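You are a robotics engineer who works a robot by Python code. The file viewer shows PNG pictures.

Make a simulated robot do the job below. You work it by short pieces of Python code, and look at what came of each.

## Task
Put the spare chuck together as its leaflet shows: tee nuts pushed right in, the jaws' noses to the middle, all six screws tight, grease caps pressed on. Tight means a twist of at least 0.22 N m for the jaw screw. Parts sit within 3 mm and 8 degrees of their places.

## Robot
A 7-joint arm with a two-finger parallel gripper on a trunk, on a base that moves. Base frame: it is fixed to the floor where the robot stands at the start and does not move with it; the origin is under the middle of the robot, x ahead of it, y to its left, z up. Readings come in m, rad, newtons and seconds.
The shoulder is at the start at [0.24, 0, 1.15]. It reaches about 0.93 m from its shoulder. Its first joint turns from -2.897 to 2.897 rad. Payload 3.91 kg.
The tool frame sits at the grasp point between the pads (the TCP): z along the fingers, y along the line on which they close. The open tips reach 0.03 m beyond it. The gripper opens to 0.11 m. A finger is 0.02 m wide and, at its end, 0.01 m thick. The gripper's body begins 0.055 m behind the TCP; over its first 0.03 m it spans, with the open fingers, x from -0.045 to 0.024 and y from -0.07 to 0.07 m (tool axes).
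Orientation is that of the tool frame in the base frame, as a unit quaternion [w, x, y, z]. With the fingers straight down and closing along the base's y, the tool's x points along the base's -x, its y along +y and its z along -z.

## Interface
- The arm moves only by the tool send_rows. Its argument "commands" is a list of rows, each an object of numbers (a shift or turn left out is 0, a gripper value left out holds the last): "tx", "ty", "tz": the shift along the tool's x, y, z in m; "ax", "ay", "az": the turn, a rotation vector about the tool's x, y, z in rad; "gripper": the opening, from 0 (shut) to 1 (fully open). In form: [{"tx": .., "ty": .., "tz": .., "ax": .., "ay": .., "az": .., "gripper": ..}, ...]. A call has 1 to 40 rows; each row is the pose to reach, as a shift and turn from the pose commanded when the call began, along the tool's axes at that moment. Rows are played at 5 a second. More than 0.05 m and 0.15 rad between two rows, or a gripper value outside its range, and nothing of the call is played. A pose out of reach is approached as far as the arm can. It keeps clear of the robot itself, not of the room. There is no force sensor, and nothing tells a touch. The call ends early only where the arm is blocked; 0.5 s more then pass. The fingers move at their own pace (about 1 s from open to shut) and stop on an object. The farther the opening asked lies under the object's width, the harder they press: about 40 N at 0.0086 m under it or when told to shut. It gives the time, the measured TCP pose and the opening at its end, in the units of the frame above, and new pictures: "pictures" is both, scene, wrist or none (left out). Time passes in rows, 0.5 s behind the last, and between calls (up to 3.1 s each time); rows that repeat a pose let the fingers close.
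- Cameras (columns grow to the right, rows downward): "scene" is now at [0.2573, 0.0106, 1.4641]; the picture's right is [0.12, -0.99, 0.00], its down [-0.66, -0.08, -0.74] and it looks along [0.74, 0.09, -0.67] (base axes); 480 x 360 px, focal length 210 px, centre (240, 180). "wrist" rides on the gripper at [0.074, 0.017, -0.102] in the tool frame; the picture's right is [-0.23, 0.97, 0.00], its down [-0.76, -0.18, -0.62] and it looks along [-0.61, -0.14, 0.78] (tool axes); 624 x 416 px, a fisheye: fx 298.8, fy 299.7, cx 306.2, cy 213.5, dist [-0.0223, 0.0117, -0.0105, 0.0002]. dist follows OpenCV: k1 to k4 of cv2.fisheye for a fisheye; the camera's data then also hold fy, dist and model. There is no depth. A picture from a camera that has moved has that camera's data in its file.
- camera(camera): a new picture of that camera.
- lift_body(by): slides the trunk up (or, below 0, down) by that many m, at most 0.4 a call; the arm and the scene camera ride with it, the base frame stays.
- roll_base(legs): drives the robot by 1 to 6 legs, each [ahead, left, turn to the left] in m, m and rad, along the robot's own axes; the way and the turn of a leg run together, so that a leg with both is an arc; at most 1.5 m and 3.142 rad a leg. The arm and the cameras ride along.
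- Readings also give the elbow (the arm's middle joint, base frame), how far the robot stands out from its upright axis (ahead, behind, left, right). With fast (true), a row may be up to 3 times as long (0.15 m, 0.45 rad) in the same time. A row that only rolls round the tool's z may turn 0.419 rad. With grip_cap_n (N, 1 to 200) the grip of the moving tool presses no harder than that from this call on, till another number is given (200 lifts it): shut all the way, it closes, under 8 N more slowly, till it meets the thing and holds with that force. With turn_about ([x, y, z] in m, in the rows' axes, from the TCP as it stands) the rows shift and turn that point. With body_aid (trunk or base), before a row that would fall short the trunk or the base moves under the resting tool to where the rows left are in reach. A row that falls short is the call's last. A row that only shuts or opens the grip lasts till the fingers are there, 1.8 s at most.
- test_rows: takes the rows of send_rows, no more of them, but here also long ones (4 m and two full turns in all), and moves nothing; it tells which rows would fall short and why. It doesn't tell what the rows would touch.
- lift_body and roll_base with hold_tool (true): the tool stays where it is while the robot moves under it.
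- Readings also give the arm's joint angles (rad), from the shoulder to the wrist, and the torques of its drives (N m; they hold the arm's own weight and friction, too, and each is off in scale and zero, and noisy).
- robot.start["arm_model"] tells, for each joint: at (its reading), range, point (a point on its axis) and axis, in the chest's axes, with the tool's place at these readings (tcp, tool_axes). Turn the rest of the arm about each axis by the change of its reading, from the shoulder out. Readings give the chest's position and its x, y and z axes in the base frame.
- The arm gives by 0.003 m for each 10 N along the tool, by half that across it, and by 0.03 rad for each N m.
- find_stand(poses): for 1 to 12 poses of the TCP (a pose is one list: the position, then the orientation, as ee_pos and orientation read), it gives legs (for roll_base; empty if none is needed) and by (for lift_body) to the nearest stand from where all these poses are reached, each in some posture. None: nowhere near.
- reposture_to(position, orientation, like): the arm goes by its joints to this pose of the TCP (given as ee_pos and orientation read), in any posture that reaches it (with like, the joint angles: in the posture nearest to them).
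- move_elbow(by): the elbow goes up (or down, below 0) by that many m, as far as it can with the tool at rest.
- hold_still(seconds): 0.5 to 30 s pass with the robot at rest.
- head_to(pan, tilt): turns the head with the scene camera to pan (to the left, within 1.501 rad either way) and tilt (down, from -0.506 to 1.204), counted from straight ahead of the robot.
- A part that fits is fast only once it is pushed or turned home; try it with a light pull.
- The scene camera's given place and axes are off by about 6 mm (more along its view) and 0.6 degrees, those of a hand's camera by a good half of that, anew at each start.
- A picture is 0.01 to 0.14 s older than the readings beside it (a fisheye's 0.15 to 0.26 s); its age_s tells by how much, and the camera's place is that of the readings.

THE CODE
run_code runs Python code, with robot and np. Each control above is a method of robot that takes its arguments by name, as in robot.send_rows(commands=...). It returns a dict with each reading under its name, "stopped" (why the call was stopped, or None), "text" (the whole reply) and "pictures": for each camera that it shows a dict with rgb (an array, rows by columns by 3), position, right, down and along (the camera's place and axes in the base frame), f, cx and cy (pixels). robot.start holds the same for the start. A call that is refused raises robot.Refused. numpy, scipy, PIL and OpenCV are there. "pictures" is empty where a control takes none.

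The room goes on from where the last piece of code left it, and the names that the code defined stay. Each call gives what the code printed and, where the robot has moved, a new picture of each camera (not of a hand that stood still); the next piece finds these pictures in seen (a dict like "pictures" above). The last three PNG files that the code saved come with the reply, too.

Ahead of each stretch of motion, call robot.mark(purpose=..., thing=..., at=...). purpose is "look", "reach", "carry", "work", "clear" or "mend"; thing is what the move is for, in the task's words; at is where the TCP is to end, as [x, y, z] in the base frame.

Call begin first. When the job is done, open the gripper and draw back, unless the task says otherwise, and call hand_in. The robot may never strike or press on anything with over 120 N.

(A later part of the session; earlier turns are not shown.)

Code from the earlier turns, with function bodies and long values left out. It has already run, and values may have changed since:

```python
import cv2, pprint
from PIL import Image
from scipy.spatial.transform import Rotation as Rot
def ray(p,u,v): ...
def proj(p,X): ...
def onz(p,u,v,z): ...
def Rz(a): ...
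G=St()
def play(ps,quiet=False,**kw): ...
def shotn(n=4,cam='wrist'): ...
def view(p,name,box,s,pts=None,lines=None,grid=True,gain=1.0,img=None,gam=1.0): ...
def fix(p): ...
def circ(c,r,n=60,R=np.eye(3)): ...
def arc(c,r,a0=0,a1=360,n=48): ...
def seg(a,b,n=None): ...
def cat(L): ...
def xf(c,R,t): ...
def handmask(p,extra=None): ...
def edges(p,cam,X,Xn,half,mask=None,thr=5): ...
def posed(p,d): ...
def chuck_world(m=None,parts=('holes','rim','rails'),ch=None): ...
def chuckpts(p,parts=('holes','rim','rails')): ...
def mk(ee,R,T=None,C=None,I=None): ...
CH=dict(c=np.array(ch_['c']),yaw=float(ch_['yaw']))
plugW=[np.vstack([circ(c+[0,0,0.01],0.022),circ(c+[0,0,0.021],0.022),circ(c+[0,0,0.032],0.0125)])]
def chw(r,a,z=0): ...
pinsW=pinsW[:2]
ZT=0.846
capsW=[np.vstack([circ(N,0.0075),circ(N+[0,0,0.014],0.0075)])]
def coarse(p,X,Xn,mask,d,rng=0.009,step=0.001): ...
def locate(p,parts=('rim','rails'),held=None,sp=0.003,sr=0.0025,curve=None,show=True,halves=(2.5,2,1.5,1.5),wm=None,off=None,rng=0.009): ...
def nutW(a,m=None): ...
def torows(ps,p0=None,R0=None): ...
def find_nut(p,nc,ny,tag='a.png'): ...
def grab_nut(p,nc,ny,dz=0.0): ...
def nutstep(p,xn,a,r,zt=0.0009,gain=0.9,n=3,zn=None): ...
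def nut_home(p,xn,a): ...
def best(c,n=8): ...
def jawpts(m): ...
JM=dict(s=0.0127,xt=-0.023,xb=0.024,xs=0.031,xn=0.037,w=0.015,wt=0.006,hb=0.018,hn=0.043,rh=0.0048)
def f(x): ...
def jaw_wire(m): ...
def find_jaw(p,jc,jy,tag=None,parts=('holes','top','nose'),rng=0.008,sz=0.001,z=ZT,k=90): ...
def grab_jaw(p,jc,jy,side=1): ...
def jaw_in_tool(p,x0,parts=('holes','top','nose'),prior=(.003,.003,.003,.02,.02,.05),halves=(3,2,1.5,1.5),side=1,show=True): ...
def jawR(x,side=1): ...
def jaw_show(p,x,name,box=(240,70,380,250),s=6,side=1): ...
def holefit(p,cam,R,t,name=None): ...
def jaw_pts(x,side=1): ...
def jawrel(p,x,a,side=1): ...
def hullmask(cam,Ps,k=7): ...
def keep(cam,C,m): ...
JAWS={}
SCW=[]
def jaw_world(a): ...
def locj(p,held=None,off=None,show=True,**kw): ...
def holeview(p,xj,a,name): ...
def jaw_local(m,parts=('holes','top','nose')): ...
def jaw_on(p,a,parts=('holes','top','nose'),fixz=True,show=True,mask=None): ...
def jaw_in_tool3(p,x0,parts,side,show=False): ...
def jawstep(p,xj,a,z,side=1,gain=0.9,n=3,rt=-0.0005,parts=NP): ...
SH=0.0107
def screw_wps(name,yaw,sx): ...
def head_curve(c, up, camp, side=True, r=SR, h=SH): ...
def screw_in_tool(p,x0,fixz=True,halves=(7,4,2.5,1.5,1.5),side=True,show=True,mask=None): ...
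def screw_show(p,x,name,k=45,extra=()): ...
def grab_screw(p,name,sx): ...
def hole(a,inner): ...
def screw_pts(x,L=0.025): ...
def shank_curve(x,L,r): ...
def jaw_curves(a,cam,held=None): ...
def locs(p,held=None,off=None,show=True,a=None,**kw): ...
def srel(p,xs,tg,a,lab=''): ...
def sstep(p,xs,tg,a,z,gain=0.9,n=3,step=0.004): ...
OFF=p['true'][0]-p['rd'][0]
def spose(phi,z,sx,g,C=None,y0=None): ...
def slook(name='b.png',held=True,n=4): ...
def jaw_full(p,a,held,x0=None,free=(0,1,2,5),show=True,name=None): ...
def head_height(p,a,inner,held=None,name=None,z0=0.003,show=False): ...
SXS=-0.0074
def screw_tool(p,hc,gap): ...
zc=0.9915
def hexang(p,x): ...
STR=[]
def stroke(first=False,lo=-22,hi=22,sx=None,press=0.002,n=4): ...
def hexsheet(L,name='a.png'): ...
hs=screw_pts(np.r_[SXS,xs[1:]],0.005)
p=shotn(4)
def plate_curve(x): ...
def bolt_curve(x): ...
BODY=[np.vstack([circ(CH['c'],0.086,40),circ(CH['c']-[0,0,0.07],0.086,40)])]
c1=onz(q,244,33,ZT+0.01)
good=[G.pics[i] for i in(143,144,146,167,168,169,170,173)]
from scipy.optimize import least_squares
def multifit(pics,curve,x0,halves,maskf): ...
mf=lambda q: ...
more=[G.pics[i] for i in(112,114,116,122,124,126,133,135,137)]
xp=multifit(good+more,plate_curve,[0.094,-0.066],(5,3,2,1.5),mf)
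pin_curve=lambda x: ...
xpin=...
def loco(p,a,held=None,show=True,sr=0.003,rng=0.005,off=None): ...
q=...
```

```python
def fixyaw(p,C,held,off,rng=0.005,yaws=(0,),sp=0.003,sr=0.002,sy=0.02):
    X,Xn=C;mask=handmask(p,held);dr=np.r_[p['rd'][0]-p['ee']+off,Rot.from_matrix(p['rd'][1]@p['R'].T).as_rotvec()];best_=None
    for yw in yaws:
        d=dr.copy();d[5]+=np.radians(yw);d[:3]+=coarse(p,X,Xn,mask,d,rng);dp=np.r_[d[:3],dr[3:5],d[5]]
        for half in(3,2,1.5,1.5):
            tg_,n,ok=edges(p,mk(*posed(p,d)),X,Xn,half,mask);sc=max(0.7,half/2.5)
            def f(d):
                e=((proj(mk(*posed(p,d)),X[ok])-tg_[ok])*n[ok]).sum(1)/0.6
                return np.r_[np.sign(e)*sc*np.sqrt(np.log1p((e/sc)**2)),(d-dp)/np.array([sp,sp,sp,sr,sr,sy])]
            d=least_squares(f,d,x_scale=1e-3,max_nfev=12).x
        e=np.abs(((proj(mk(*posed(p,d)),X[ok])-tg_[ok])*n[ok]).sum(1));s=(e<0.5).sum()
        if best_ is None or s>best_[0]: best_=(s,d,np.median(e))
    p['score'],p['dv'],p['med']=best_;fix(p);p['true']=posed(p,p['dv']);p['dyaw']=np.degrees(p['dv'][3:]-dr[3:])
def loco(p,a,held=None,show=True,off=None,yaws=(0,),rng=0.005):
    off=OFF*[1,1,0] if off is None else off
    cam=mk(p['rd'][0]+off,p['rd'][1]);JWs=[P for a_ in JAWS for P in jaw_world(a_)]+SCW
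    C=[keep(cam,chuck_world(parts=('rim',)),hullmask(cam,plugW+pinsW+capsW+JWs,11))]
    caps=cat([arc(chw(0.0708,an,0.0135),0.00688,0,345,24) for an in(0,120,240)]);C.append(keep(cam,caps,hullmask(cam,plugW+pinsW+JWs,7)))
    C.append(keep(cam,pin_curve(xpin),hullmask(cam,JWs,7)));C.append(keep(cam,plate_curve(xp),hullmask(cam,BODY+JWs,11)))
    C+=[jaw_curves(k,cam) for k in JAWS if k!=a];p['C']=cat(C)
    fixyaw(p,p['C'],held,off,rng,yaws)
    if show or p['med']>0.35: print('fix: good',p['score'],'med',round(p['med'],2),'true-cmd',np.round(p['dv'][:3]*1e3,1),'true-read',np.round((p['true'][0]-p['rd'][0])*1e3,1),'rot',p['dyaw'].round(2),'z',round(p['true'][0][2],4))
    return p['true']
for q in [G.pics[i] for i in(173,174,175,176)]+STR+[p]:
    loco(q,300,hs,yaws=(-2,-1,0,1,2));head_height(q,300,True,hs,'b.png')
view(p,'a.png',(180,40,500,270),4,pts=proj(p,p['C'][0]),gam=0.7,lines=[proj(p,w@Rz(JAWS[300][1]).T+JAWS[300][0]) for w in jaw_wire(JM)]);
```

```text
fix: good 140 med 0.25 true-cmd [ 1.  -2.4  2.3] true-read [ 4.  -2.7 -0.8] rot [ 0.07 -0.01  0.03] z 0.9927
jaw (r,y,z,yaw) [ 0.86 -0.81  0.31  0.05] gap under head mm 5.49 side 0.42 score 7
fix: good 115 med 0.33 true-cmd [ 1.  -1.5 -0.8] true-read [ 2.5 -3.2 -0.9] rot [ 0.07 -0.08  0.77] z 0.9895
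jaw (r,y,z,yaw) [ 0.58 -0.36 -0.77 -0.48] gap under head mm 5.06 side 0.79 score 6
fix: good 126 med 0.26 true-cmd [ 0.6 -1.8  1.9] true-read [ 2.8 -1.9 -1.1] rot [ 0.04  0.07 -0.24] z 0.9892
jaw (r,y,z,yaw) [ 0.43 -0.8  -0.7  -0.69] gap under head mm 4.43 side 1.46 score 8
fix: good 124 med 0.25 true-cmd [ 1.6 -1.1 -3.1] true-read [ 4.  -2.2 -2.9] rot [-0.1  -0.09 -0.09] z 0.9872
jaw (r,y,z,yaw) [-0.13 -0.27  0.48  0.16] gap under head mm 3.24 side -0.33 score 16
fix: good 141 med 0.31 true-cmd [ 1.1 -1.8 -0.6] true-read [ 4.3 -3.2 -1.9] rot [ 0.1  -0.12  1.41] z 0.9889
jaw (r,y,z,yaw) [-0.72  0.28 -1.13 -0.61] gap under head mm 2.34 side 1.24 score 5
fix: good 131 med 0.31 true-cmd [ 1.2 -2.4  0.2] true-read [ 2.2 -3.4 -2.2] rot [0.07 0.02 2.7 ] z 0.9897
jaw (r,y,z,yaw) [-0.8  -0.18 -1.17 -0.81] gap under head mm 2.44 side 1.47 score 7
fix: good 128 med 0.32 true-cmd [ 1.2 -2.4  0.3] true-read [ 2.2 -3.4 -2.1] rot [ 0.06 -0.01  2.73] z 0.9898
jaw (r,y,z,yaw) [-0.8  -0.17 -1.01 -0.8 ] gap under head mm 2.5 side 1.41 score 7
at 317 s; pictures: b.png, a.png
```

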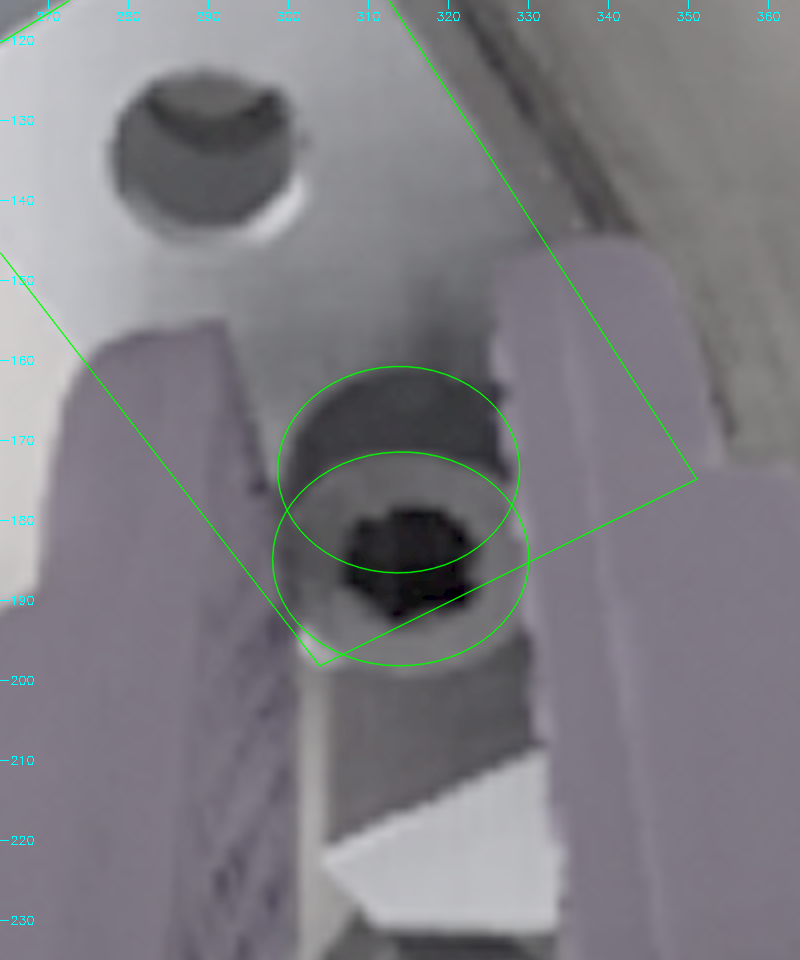

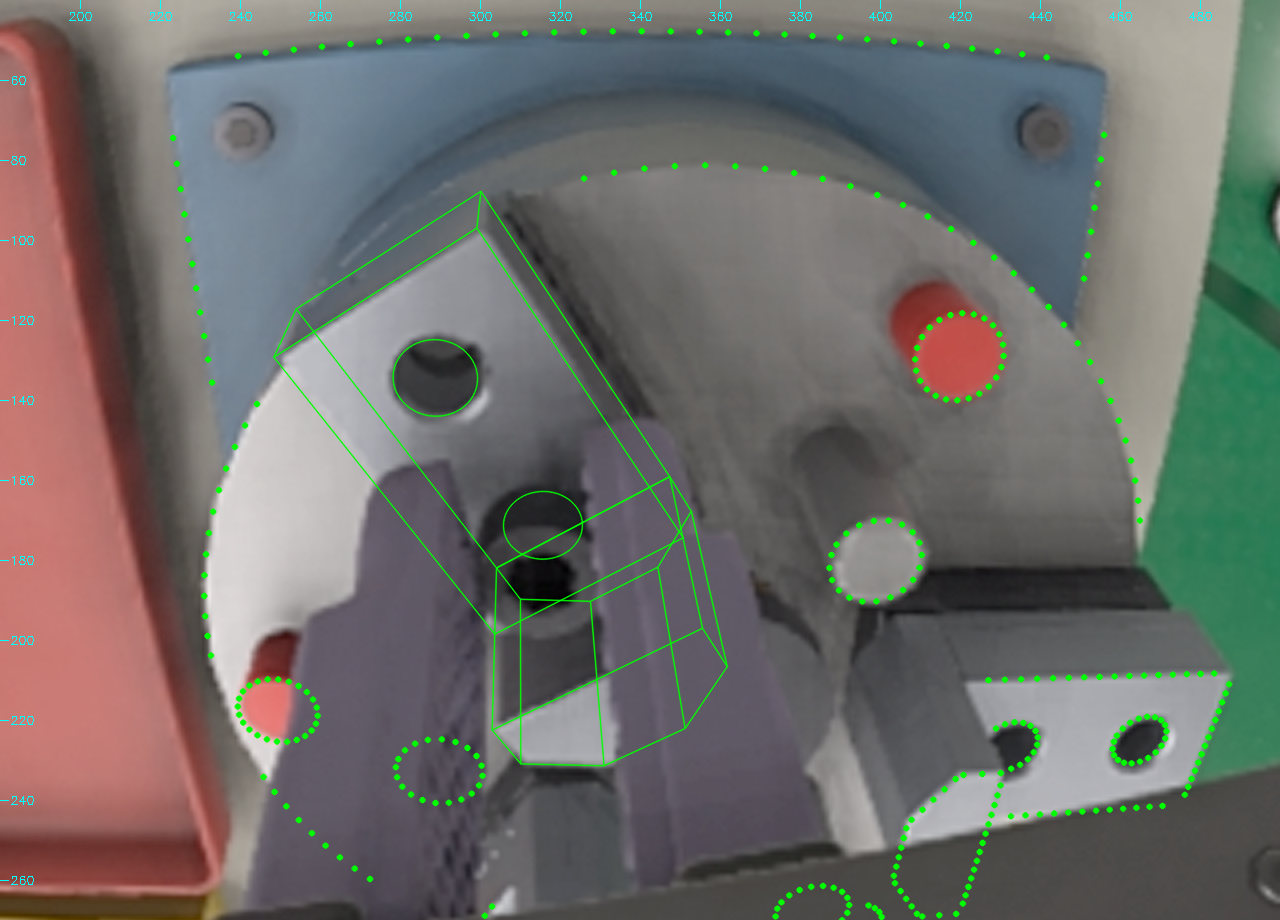

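```python
for i in range(3):
    p=stroke();loco(p,300,hs,yaws=(0,1.5,3));head_height(p,300,True,hs,'b.png')
    if G.last['joint torques'][6]>0.22: break
hexsheet(STR)
```

```text
t 320.2 w 0.0147 tq [1.46, 15.83, 8.99, -1.25, -0.09, -0.88, 0.08] rot [0.38 0.03 0.4 ] zlag 2.4 head [-6.6 -0.4] hex 13.8 0.023 None
fix: good 117 med 0.3 true-cmd [ 0.9 -1.9 -1.9] true-read [ 2.3 -2.4 -2.4] rot [ 0.08 -0.14  4.12] z 0.9876
jaw (r,y,z,yaw) [-0.54  0.08 -1.44 -0.87] gap under head mm 1.65 side 1.03 score 5
t 323.7 w 0.0147 tq [0.97, 15.05, 8.36, -0.92, -0.07, -0.26, 0.06] rot [ 0.28 -0.04  0.22] zlag 2.1 head [-7.5 -0.5] hex 46.9 0.024 None
fix: good 115 med 0.34 true-cmd [ 1.3 -2.5 -1.2] true-read [ 3.1 -2.2 -2. ] rot [ 0.13 -0.15  2.71] z 0.9883
jaw (r,y,z,yaw) [-0.55  0.09 -1.29 -0.55] gap under head mm 2.65 side 0.93 score 5
t 326.9 w 0.0152 tq [0.85, 15.3, 8.87, -0.96, -0.29, 0.08, 0.11] rot [0.23 0.15 0.23] zlag 1.7 head [-9.2 -0.6] hex 37.4 0.033 None
fix: good 130 med 0.3 true-cmd [ 1.2 -2.8 -1.1] true-read [ 2.9 -3.  -1.9] rot [ 0.03 -0.    0.48] z 0.9884
jaw (r,y,z,yaw) [-0.63  0.05 -1.26 -0.4 ] gap under head mm 4.51 side 1.2 score 8
at 327 s; pictures: scene, wrist, b.png, a.png
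```

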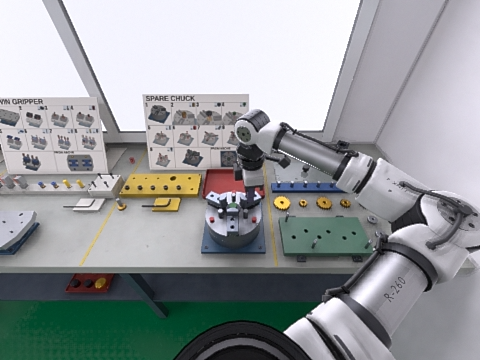

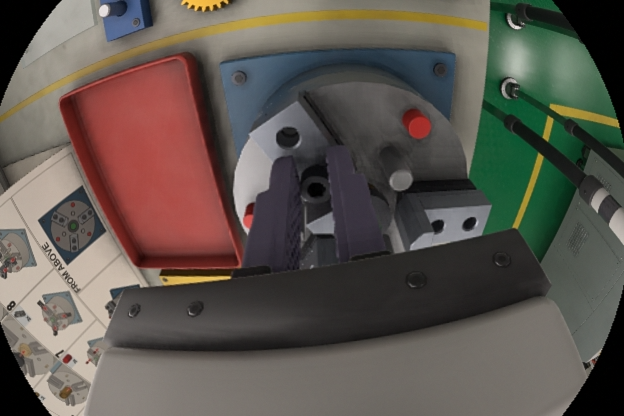

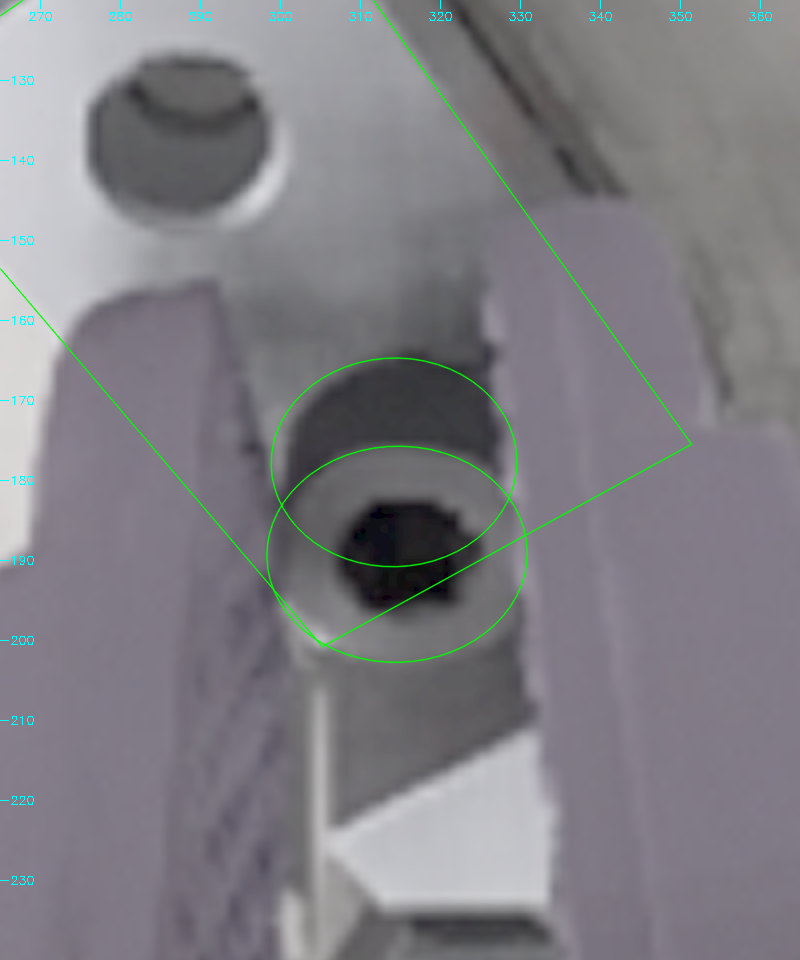

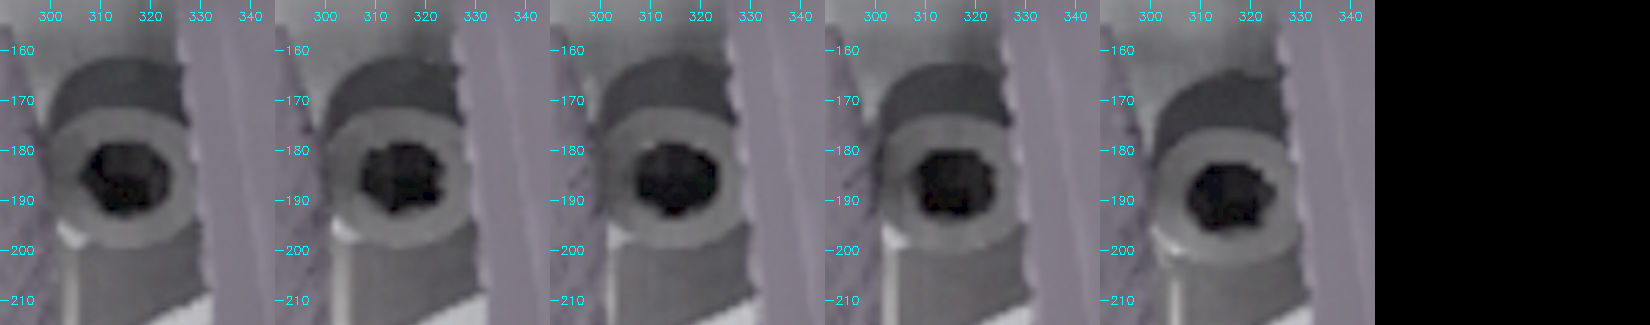

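```python
Image.fromarray(np.vstack([view(STR[2],None,(40,20,600,280),2.5),view(STR[4],None,(40,20,600,280),2.5)])).save('a.png')
play([spose(22,zc+0.001,SXS,0.0),spose(22,zc+0.0045,SXS,0.0),spose(22,zc+0.0045,SXS,0.0)])
p=shotn(4);loco(p,300,hs,yaws=(0,1.5));head_height(p,300,True,hs,'b.png');
```

```text
t 327.6 hand [0.6506 0.0168 0.9912] hand-cmd mm [-1.5  0.9 -4.8] read-cmd [-1.6 -0.  -4.4] rot deg [-0.24  0.02 -0.11] w 0.0152 stop None
  q [1.07, 1.656, -1.422, 2.007, 1.709, -1.67, -0.749] tq [0.64, 19.4, 15.12, -1.75, -0.35, 0.18, 0.08] chest z 1.1219
fix: good 131 med 0.3 true-cmd [ 1.4 -2.6 -7.7] true-read [ 2.9 -3.5 -2.9] rot [ 0.07 -0.14 -0.04] z 0.9883
jaw (r,y,z,yaw) [-0.64  0.28 -1.49 -0.31] gap under head mm 4.7 side 1.19 score 9
at 328 s; pictures: scene, wrist, a.png, b.png
```

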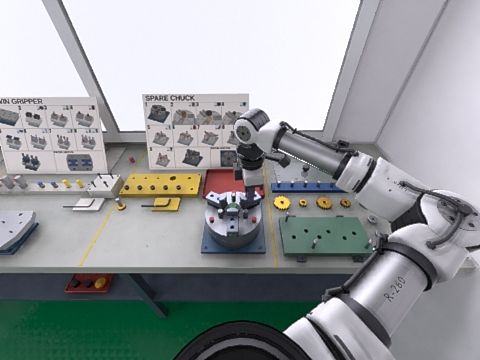

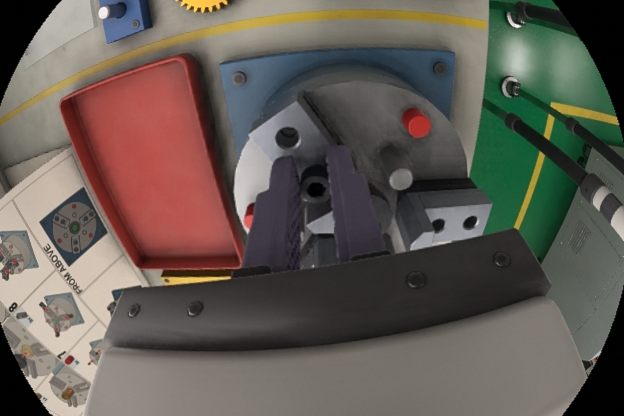

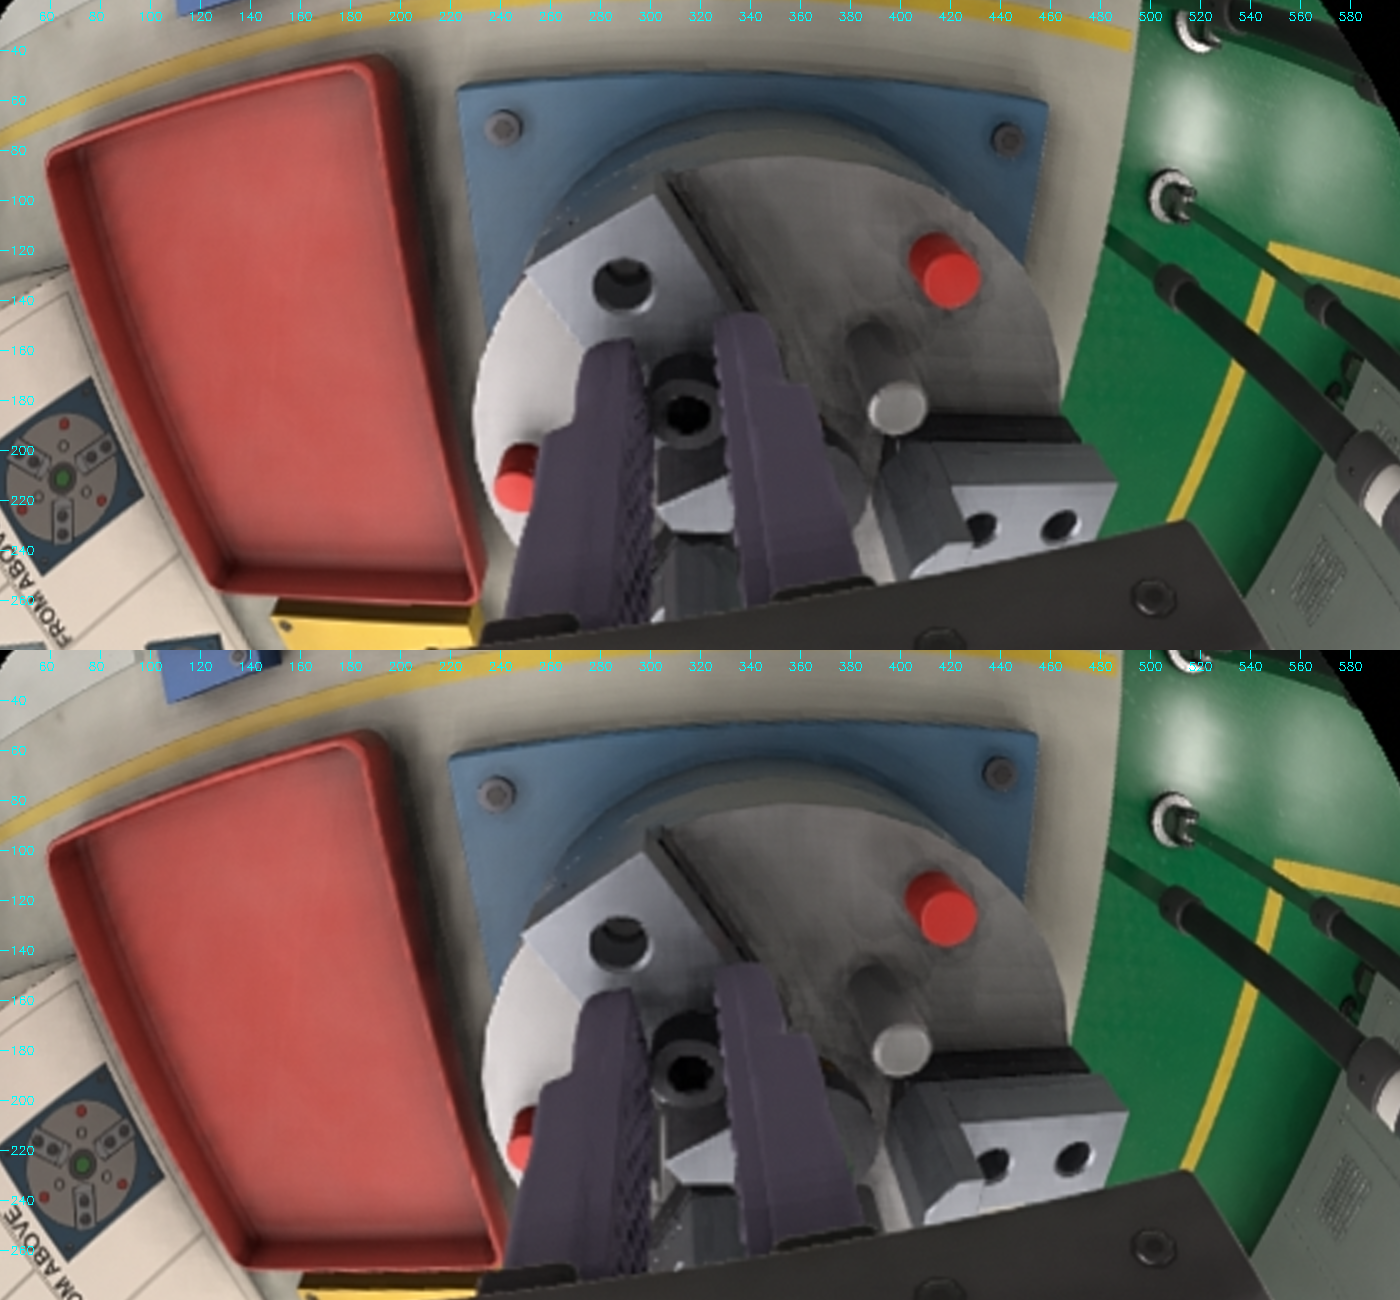

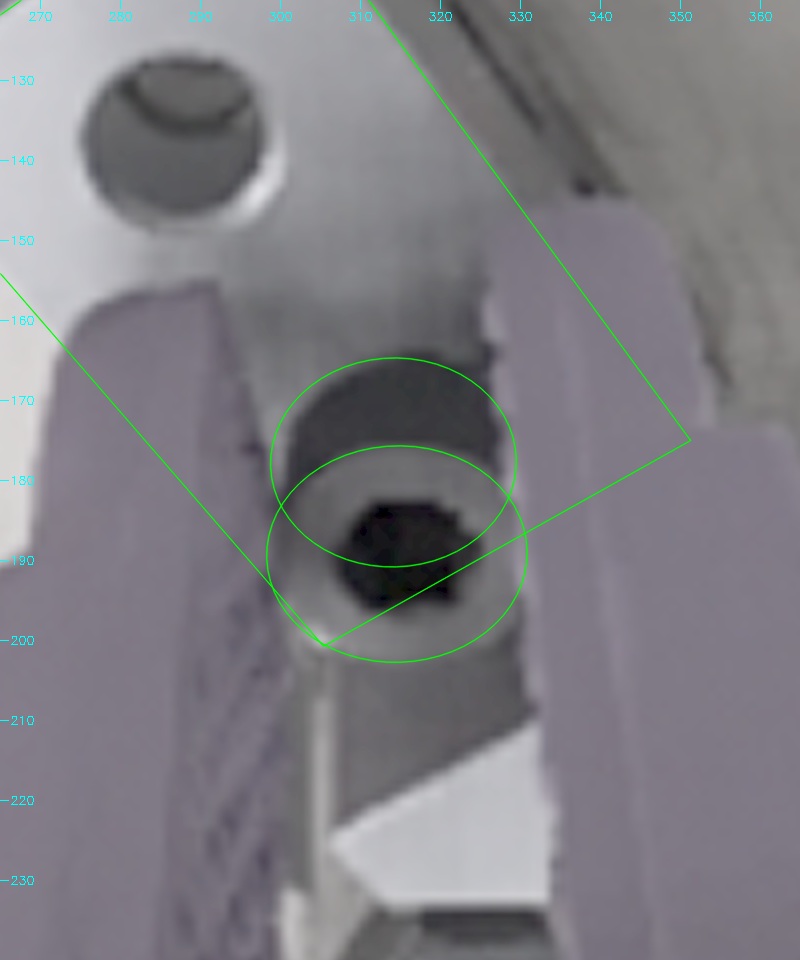

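```python
play([spose(22,zc,SXS,0.0)],quiet=True)
for i in range(6):
    p=stroke(press=0.001);loco(p,300,hs,yaws=(0,1.5,3),show=False);head_height(p,300,True,hs,'b.png');print('   z',p['true'][0][2].round(4),p['dyaw'].round(1))
    if G.last['joint torques'][6]>0.2: break
hexsheet(STR)
```

```text
t 331.2 w 0.0153 tq [0.06, 16.55, 9.62, -1.82, -0.44, 0.08, 0.1] rot [0.05 0.13 0.2 ] zlag 0.6 head [-8.1 -0.6] hex 22.3 0.034 None
jaw (r,y,z,yaw) [-0.55 -0.06 -1.26 -0.59] gap under head mm 3.37 side 0.85 score 7
   z 0.988 [ 0.1 -0.1  5.2]
t 334.5 w 0.0148 tq [1.09, 16.56, 10.19, -1.18, -0.17, -0.05, 0.06] rot [0.16 0.38 0.11] zlag 1.1 head [-7.6 -0.4] hex 1.1 0.014 None
jaw (r,y,z,yaw) [-0.71  0.26 -1.19 -0.16] gap under head mm 2.99 side 0.83 score 5
   z 0.9887 [ 0.1 -0.1  0.1]
t 337.6 w 0.0148 tq [1.09, 16.24, 8.7, -1.26, -0.18, -0.26, 0.1] rot [ 0.16 -0.06  0.4 ] zlag 1.5 head [-6.9 -0.3] hex 52.3 0.033 None
jaw (r,y,z,yaw) [-0.47  1.15 -1.36  0.1 ] gap under head mm 2.77 side 0.09 score 5
   z 0.989 [-0.1 -0.2  0.8]
t 340.7 w 0.0153 tq [1.32, 15.66, 9.13, -1.33, -0.39, 0.08, 0.01] rot [ 0.27 -0.09  0.42] zlag 1.0 head [-7.3 -0.2] hex 27.2 0.028 None
jaw (r,y,z,yaw) [-0.65  0.18 -1.58 -0.31] gap under head mm 2.12 side 0.8 score 6
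   z 0.9884 [ 0.1 -0.1  1.1]
t 343.8 w 0.0153 tq [1.1, 16.99, 10.63, -0.85, -0.37, 0.31, 0.01] rot [-0.17  0.16  0.01] zlag 1.1 head [-7.5 -0.2] hex 14.3 0.016 None
fix: good 124 med 0.37 true-cmd [ 1.5 -2.3 -2.1] true-read [ 2.3 -3.6 -2.4] rot [ 0.13 -0.13  1.82] z 0.9884
jaw (r,y,z,yaw) [-0.56  0.2  -1.35 -0.33] gap under head mm 2.86 side 0.79 score 7
   z 0.9884 [ 0.1 -0.1  1.8]
t 346.9 w 0.0146 tq [0.56, 15.65, 8.14, -0.82, 0.22, -0.14, 0.04] rot [0.23 0.11 0.12] zlag 1.8 head [-6.8  0.1] hex 0.1 0.035 None
jaw (r,y,z,yaw) [-0.56  0.1  -1.26 -0.46] gap under head mm 3.05 side 0.12 score 6
   z 0.9892 [ 0.1 -0.1  3. ]
at 347 s; pictures: scene, wrist, b.png, a.png
```

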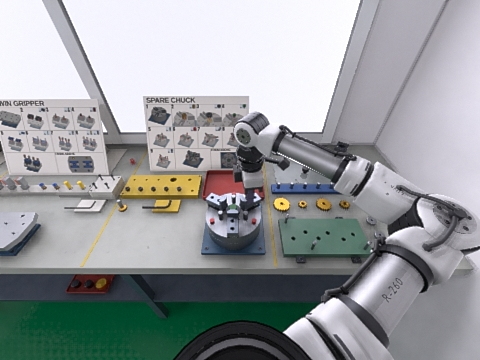

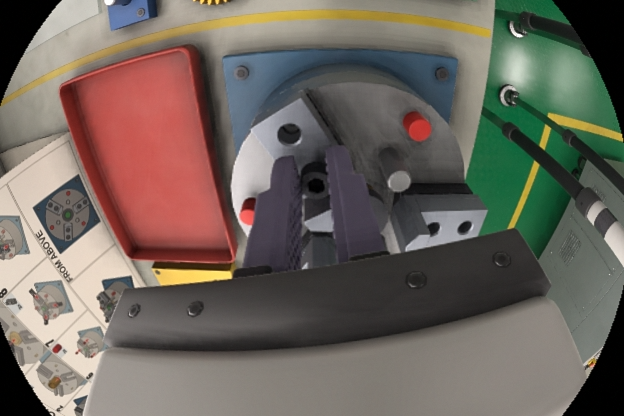

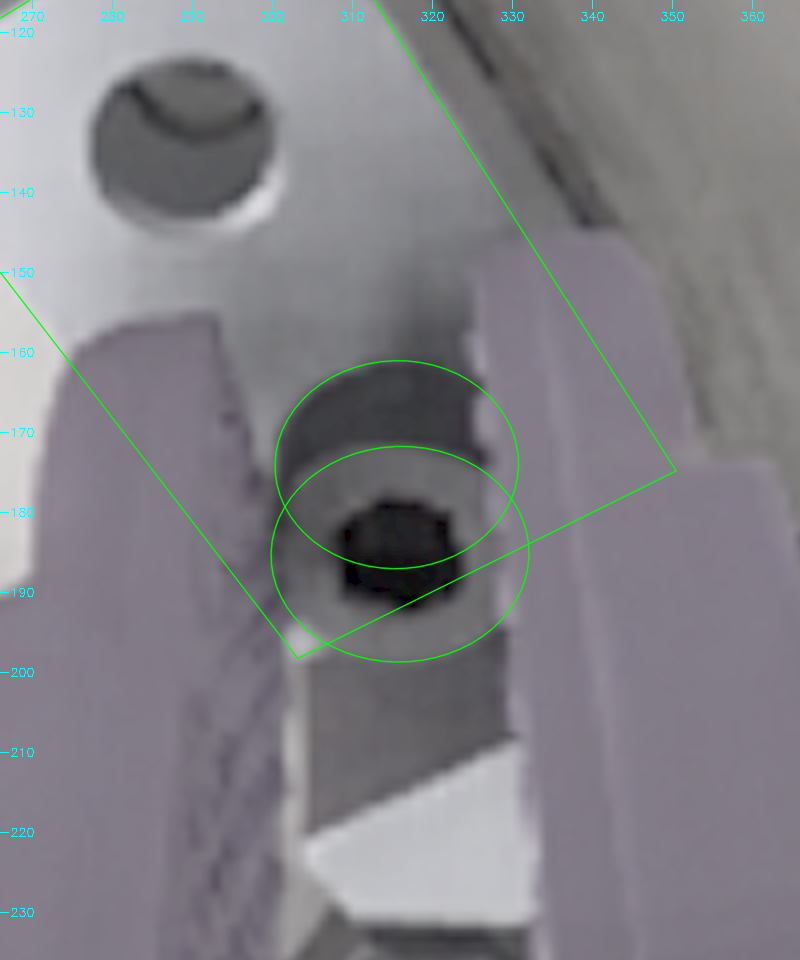

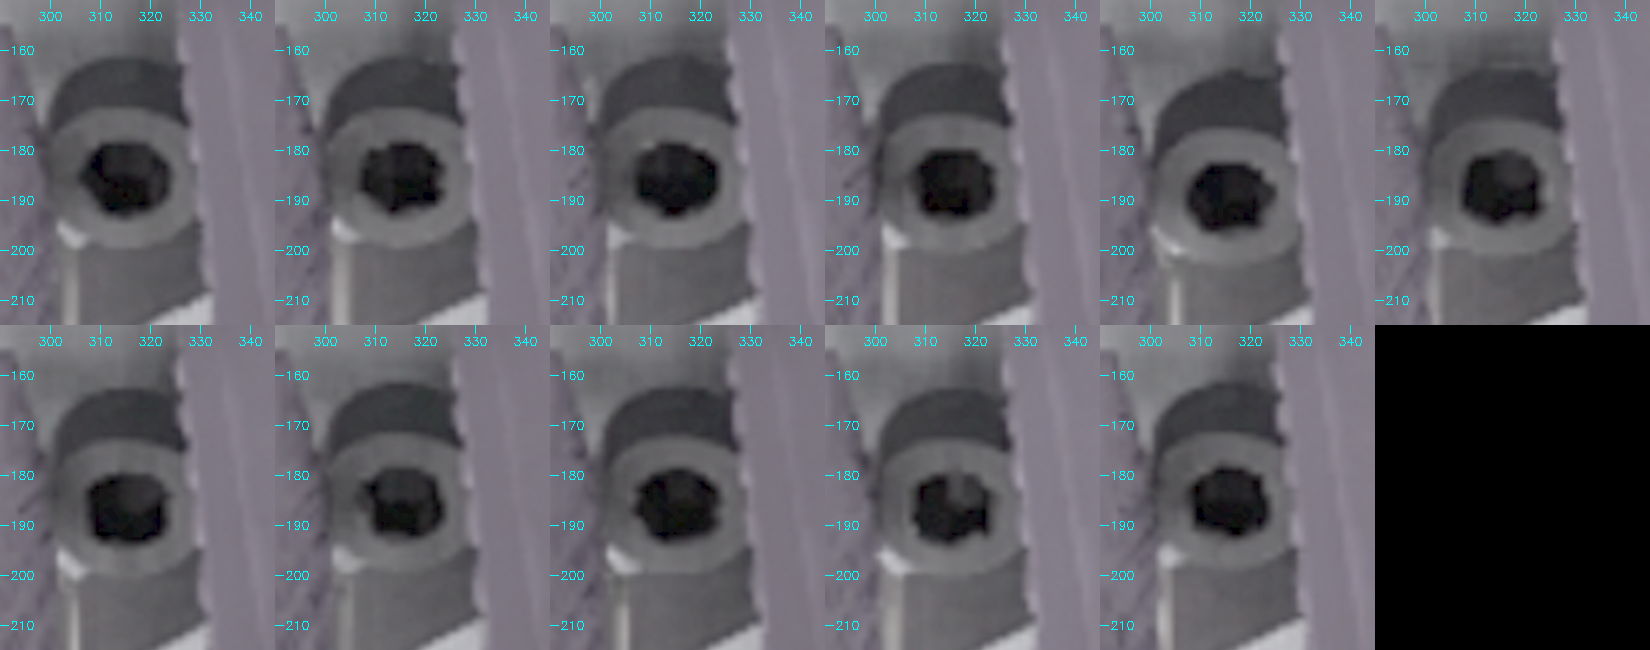

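```python
def socket_px(p,uv0):
    u,v=np.round(uv0).astype(int);k=13;im=p['rgb'][v-k:v+k+1,u-k:u+k+1].astype(float).mean(2);Y,X=np.mgrid[-k:k+1,-k:k+1];X=X+u;Y=Y+v;c=np.array(uv0,float)
    for _ in range(4):
        rr=np.hypot((X-c[0])/1.0,(Y-c[1])/0.86);lo,hi=np.percentile(im[rr<5],70),np.percentile(im[(rr>10.5)&(rr<13)],50);w=np.clip(((hi-im)/(hi-lo)-0.25)/0.5,0,1)*(rr<11)
        c=np.array([(w*X).sum(),(w*Y).sum()])/w.sum()
    return c
def head_z(p,ax,z0=0.013):
    c=socket_px(p,proj(p,ax+[0,0,z0]));o,d=ray(p,*c);dh=d[:2]/np.linalg.norm(d[:2]);t=((ax-o)[:2]@dh)/np.linalg.norm(d[:2]);X=o+d*t
    return (X[2]-ax[2]-SH)*1e3,np.cross(np.r_[dh,0],X-ax)[2]*1e3
for q in [G.pics[i] for i in(173,174,175,176)]+STR:
    print(q['id'],np.round(head_z(q,hole(300,True)),2),'hand z',q['true'][0][2].round(4),q['dyaw'][2].round(1))
ims=[view(q,None,(270,115,310,155),8,gam=0.5) for q in STR]+[view(STR[0],None,(270,115,310,155),8)*0]
Image.fromarray(np.vstack([np.hstack(ims[:6]),np.hstack(ims[6:])])).save('a.png')
```

```text
173 [ 3.6  -0.64] hand z 0.9927 0.0
174 [ 3.62 -1.1 ] hand z 0.9895 0.8
175 [ 2.96 -0.72] hand z 0.9892 -0.2
176 [2.86 0.38] hand z 0.9872 -0.1
177 [ 2.7 -0.8] hand z 0.9889 1.4
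178 [ 2.62 -0.6 ] hand z 0.9897 2.7
180 [ 1.58 -0.49] hand z 0.9876 4.1
181 [ 2.17 -0.58] hand z 0.9883 2.7
182 [ 4.08 -0.51] hand z 0.9884 0.5
184 [ 2.59 -0.42] hand z 0.988 5.2
185 [ 2.84 -0.45] hand z 0.9887 0.1
186 [ 2.43 -0.7 ] hand z 0.989 0.8
187 [ 1.67 -0.5 ] hand z 0.9884 1.1
188 [ 2.29 -0.7 ] hand z 0.9884 1.8
189 [ 2.5  -0.31] hand z 0.9892 3.0
at 347 s; pictures: a.png
```

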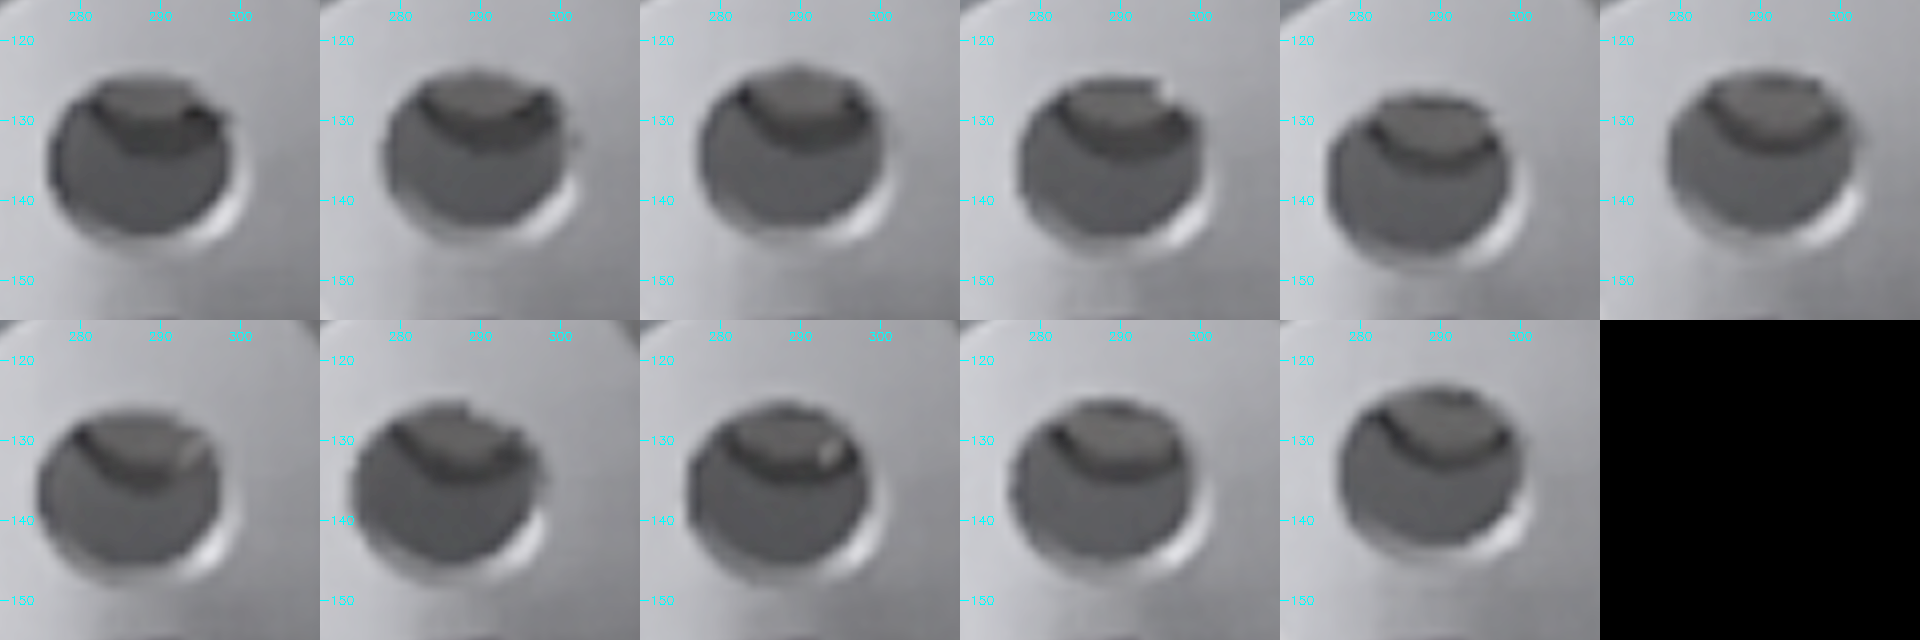

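```python
for i in range(6):
    p=stroke(press=0.001);loco(p,300,hs,yaws=(0,1.5,3,4.5),show=False);print('   gap,side',np.round(head_z(p,hole(300,True)),2),'z',p['true'][0][2].round(4),p['dyaw'].round(1))
    if G.last['joint torques'][6]>0.2: break
hexsheet(STR[-6:],'b.png')
ims=[view(q,None,(270,115,310,155),8,gam=0.5) for q in STR[-6:]];Image.fromarray(np.hstack(ims)).save('a.png')
```

```text
t 350.0 w 0.0151 tq [1.54, 15.64, 9.43, -1.63, -0.23, -0.36, 0.08] rot [0.22 0.03 0.18] zlag 0.4 head [-7.  0.] hex 42.3 0.027 None
fix: good 108 med 0.4 true-cmd [ 1.5 -2.1 -2.8] true-read [ 3.5 -2.5 -2.9] rot [ 0.07 -0.15  4.56] z 0.9877
   gap,side [ 1.12 -0.79] z 0.9877 [ 0.1 -0.2  4.6]
t 353.3 w 0.0152 tq [1.29, 15.55, 9.08, -0.55, -0.31, -0.14, 0.1] rot [ 0.33 -0.09  0.43] zlag 1.6 head [-6.5 -0.3] hex 32.5 0.038 None
   gap,side [ 0.56 -0.23] z 0.9894 [ 0.  -0.1  0.4]
t 356.4 w 0.0149 tq [0.71, 16.43, 9.25, -0.23, 0.0, -0.44, 0.03] rot [ 0.47 -0.11  0.23] zlag 1.4 head [-6.2 -0.2] hex 17.3 0.014 None
   gap,side [ 0.73 -0.31] z 0.9893 [ 0.  -0.1  2. ]
t 359.7 w 0.0147 tq [1.15, 16.43, 10.12, -0.62, -0.32, 0.02, 0.06] rot [0.18 0.25 0.17] zlag -0.4 head [-6.9 -0.1] hex 58.1 0.037 None
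fix: good 122 med 0.35 true-cmd [ 0.6 -2.2 -2. ] true-read [ 2.3 -2.5 -2.5] rot [ 0.06 -0.05  1.7 ] z 0.9885
   gap,side [1.81 0.13] z 0.9885 [ 0.1 -0.   1.7]
t 362.9 w 0.0151 tq [0.9, 16.13, 8.85, -0.07, -0.17, 0.14, 0.08] rot [0.14 0.03 0.2 ] zlag -0.4 head [-7.7 -0.2] hex 39.7 0.029 None
   gap,side [1.45 0.13] z 0.9877 [ 0.1 -0.1  0.2]
t 366.2 w 0.0154 tq [0.19, 17.0, 10.36, -1.01, -0.35, 0.0, 0.08] rot [-0.09 -0.03  0.14] zlag 1.7 head [-7.8  0.1] hex 25.2 0.034 None
   gap,side [ 0.94 -0.72] z 0.9883 [ 0.1 -0.1  0.4]
at 366 s; pictures: scene, wrist, b.png, a.png
```

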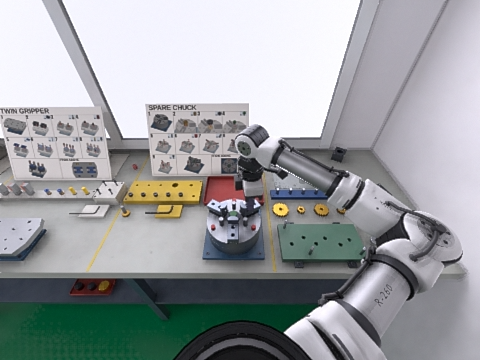

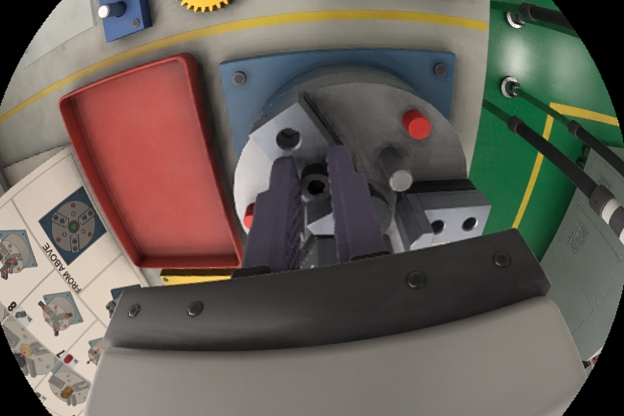

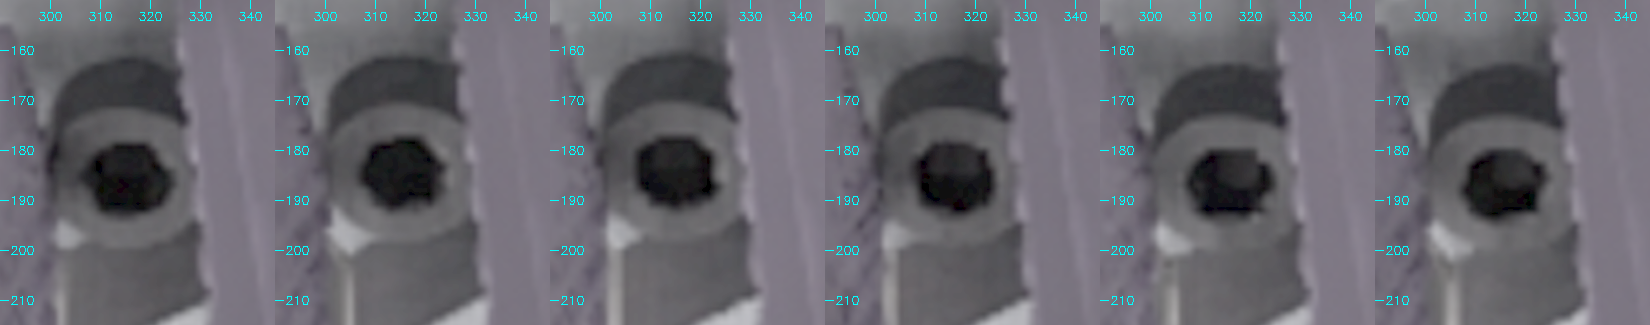

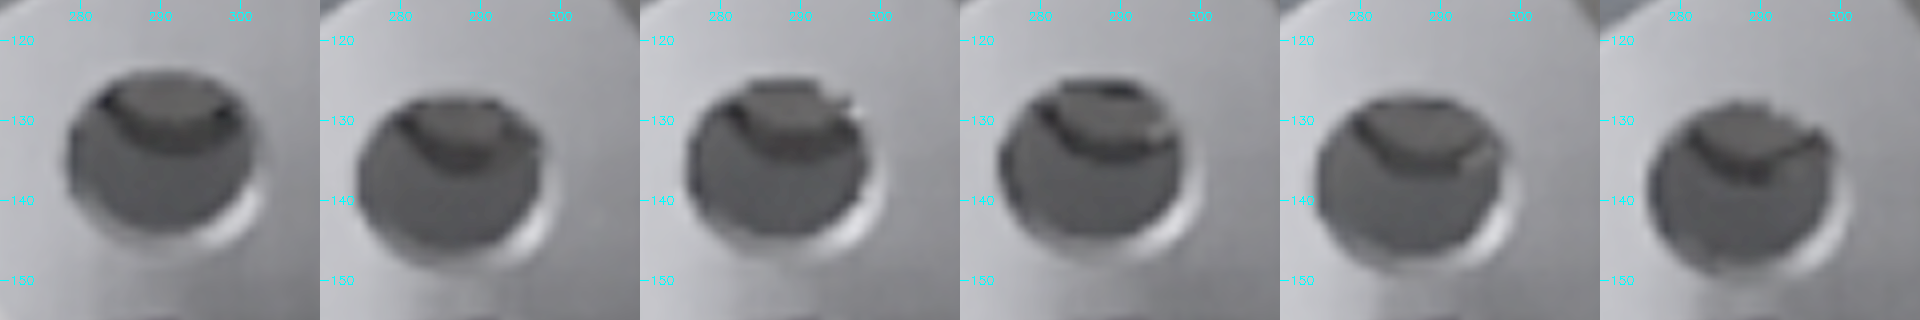

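```python
for i in range(8):
    p=stroke(press=0.001);loco(p,300,hs,yaws=(0,1.5,3,4.5),show=False);print('   gap,side',np.round(head_z(p,hole(300,True)),2),'z',p['true'][0][2].round(4),p['dyaw'].round(1))
    if G.last['joint torques'][6]>0.18: break
hexsheet(STR[-6:],'b.png');print(len(STR))
```

```text
t 369.8 w 0.0148 tq [-0.17, 16.22, 9.15, -0.25, 0.01, -0.04, 0.11] rot [0.1  0.29 0.46] zlag 1.8 head [-8.1 -0.1] hex 11.3 0.047 None
   gap,side [ 1.23 -0.14] z 0.9882 [ 0.1 -0.1  2.9]
t 373.1 w 0.0145 tq [0.37, 16.41, 8.96, -0.23, 0.1, -0.16, 0.1] rot [-0.03  0.06  0.19] zlag 1.2 head [-7.5 -0. ] hex 55.4 0.024 None
fix: good 125 med 0.38 true-cmd [ 1.6 -3.  -1.6] true-read [ 3.7 -2.1 -1.8] rot [-0.05 -0.05  0.52] z 0.9889
   gap,side [ 1.22 -0.53] z 0.9889 [-0.1 -0.1  0.5]
t 376.2 w 0.0152 tq [0.17, 15.55, 8.69, 0.41, 0.36, -0.16, 0.05] rot [0.04 0.14 0.19] zlag 2.6 head [-6.1  0.3] hex 39.5 0.023 None
   gap,side [0.33 0.2 ] z 0.9886 [ 0.2 -0.2  5.2]
t 379.2 w 0.0155 tq [0.79, 15.53, 9.38, 0.03, -0.29, 0.2, 0.08] rot [-0.07  0.21  0.19] zlag 0.4 head [-5.9  0.1] hex 22.2 0.033 None
   gap,side [ 0.95 -0.21] z 0.9886 [ 0.1 -0.1  0.2]
t 382.3 w 0.0149 tq [0.04, 15.89, 9.62, -0.71, -0.2, 0.1, 0.06] rot [ 0.18 -0.04  0.03] zlag 0.6 head [-6.7 -0.1] hex 11.7 0.038 None
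   gap,side [ 0.45 -0.  ] z 0.9887 [ 0.1 -0.1  2.1]
t 385.4 w 0.0133 tq [-0.17, 15.54, 8.79, 0.2, -0.03, 0.22, 0.08] rot [ 0.27 -0.18  0.13] zlag 3.2 head [-5.8  0.6] hex 47.3 0.012 None
   gap,side [ 0.2  -0.41] z 0.9899 [-0.1 -0.2  2.4]
t 389.0 w 0.0148 tq [0.51, 14.8, 7.66, -0.49, -0.14, 0.07, 0.01] rot [ 0.04 -0.07 -0.04] zlag 2.6 head [-4.4  0.4] hex 54.7 0.022 None
   gap,side [-0.14 -0.16] z 0.9909 [ 0.1 -0.1  0.1]
t 392.2 w 0.0151 tq [1.09, 15.73, 9.43, -0.89, -0.17, -0.12, 0.02] rot [0.13 0.08 0.32] zlag -1.8 head [-7.   0.1] hex 18.6 0.041 None
   gap,side [-0.66 -1.  ] z 0.9866 [-0.  -0.1  0.9]
25
at 392 s; pictures: scene, wrist, b.png
```

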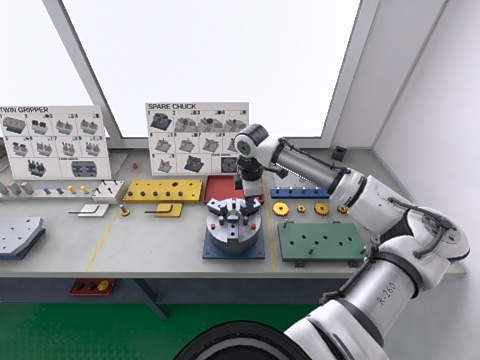

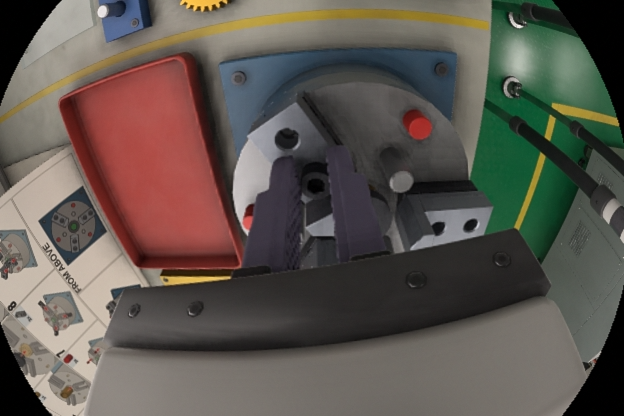

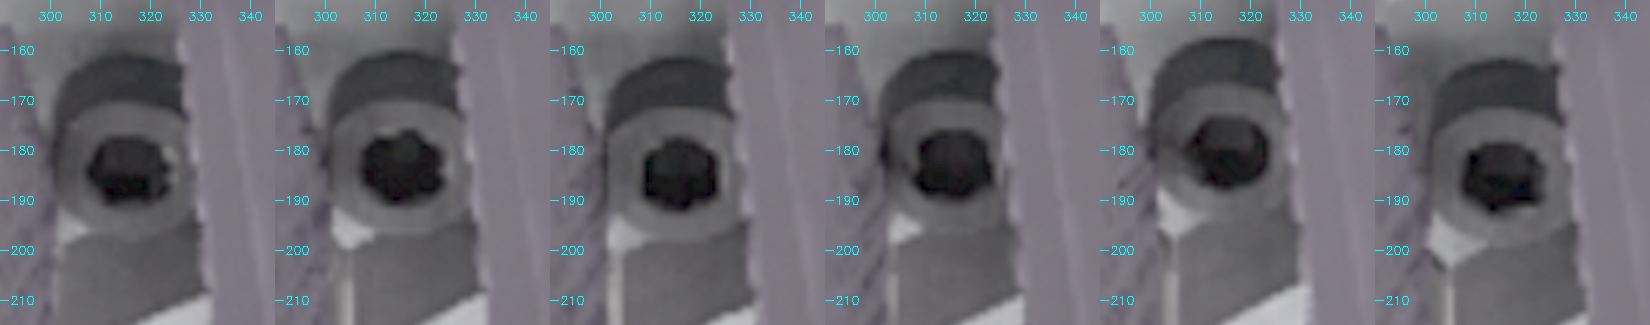

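```python
def hexsheet2(L,name='a.png',n=6):
    ims=[]
    for q in L:
        im=q['hex'];lo,hi=np.percentile(im,2),np.percentile(im,80);ims.append(cv2.resize(np.clip((im-lo)/(hi-lo)*200,0,255).astype(np.uint8),(280,280),interpolation=cv2.INTER_CUBIC))
    while len(ims)%n: ims.append(ims[0]*0)
    Image.fromarray(np.vstack([np.hstack(ims[i:i+n]) for i in range(0,len(ims),n)])).save(name)
for i in range(3):
    p=stroke(press=0.001);loco(p,300,hs,yaws=(0,1.5,3,4.5),show=False);print('   gap,side',np.round(head_z(p,hole(300,True)),2),'z',p['true'][0][2].round(4),p['dyaw'].round(1))
    if G.last['joint torques'][6]>0.18: break
hexsheet2(STR[-12:],'b.png');print(len(STR))
```

```text
t 395.5 w 0.0148 tq [0.5, 16.58, 8.97, -0.79, -0.23, -0.32, 0.06] rot [-0.01 -0.14  0.14] zlag -2.0 head [-6.7 -0.1] hex 14.6 0.031 None
   gap,side [-0.76 -0.19] z 0.9863 [ 0.1 -0.1 -0.2]
t 398.8 w 0.0148 tq [0.31, 15.85, 9.86, -1.33, -0.52, 0.63, 0.04] rot [-0.09  0.25  0.25] zlag -1.4 head [-8.4 -0.4] hex 1.5 0.034 None
   gap,side [ 0.62 -0.73] z 0.9857 [ 0.2 -0.1  5.1]
t 402.0 w 0.0148 tq [-0.71, 14.86, 8.92, 0.36, 0.72, 0.19, 0.01] rot [0.1  0.34 0.29] zlag -1.1 head [-8.4 -0.1] hex 39.9 0.033 None
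   gap,side [ 0.17 -0.61] z 0.9858 [ 0.1 -0.1  0.1]
28
at 402 s; pictures: scene, wrist, b.png
```

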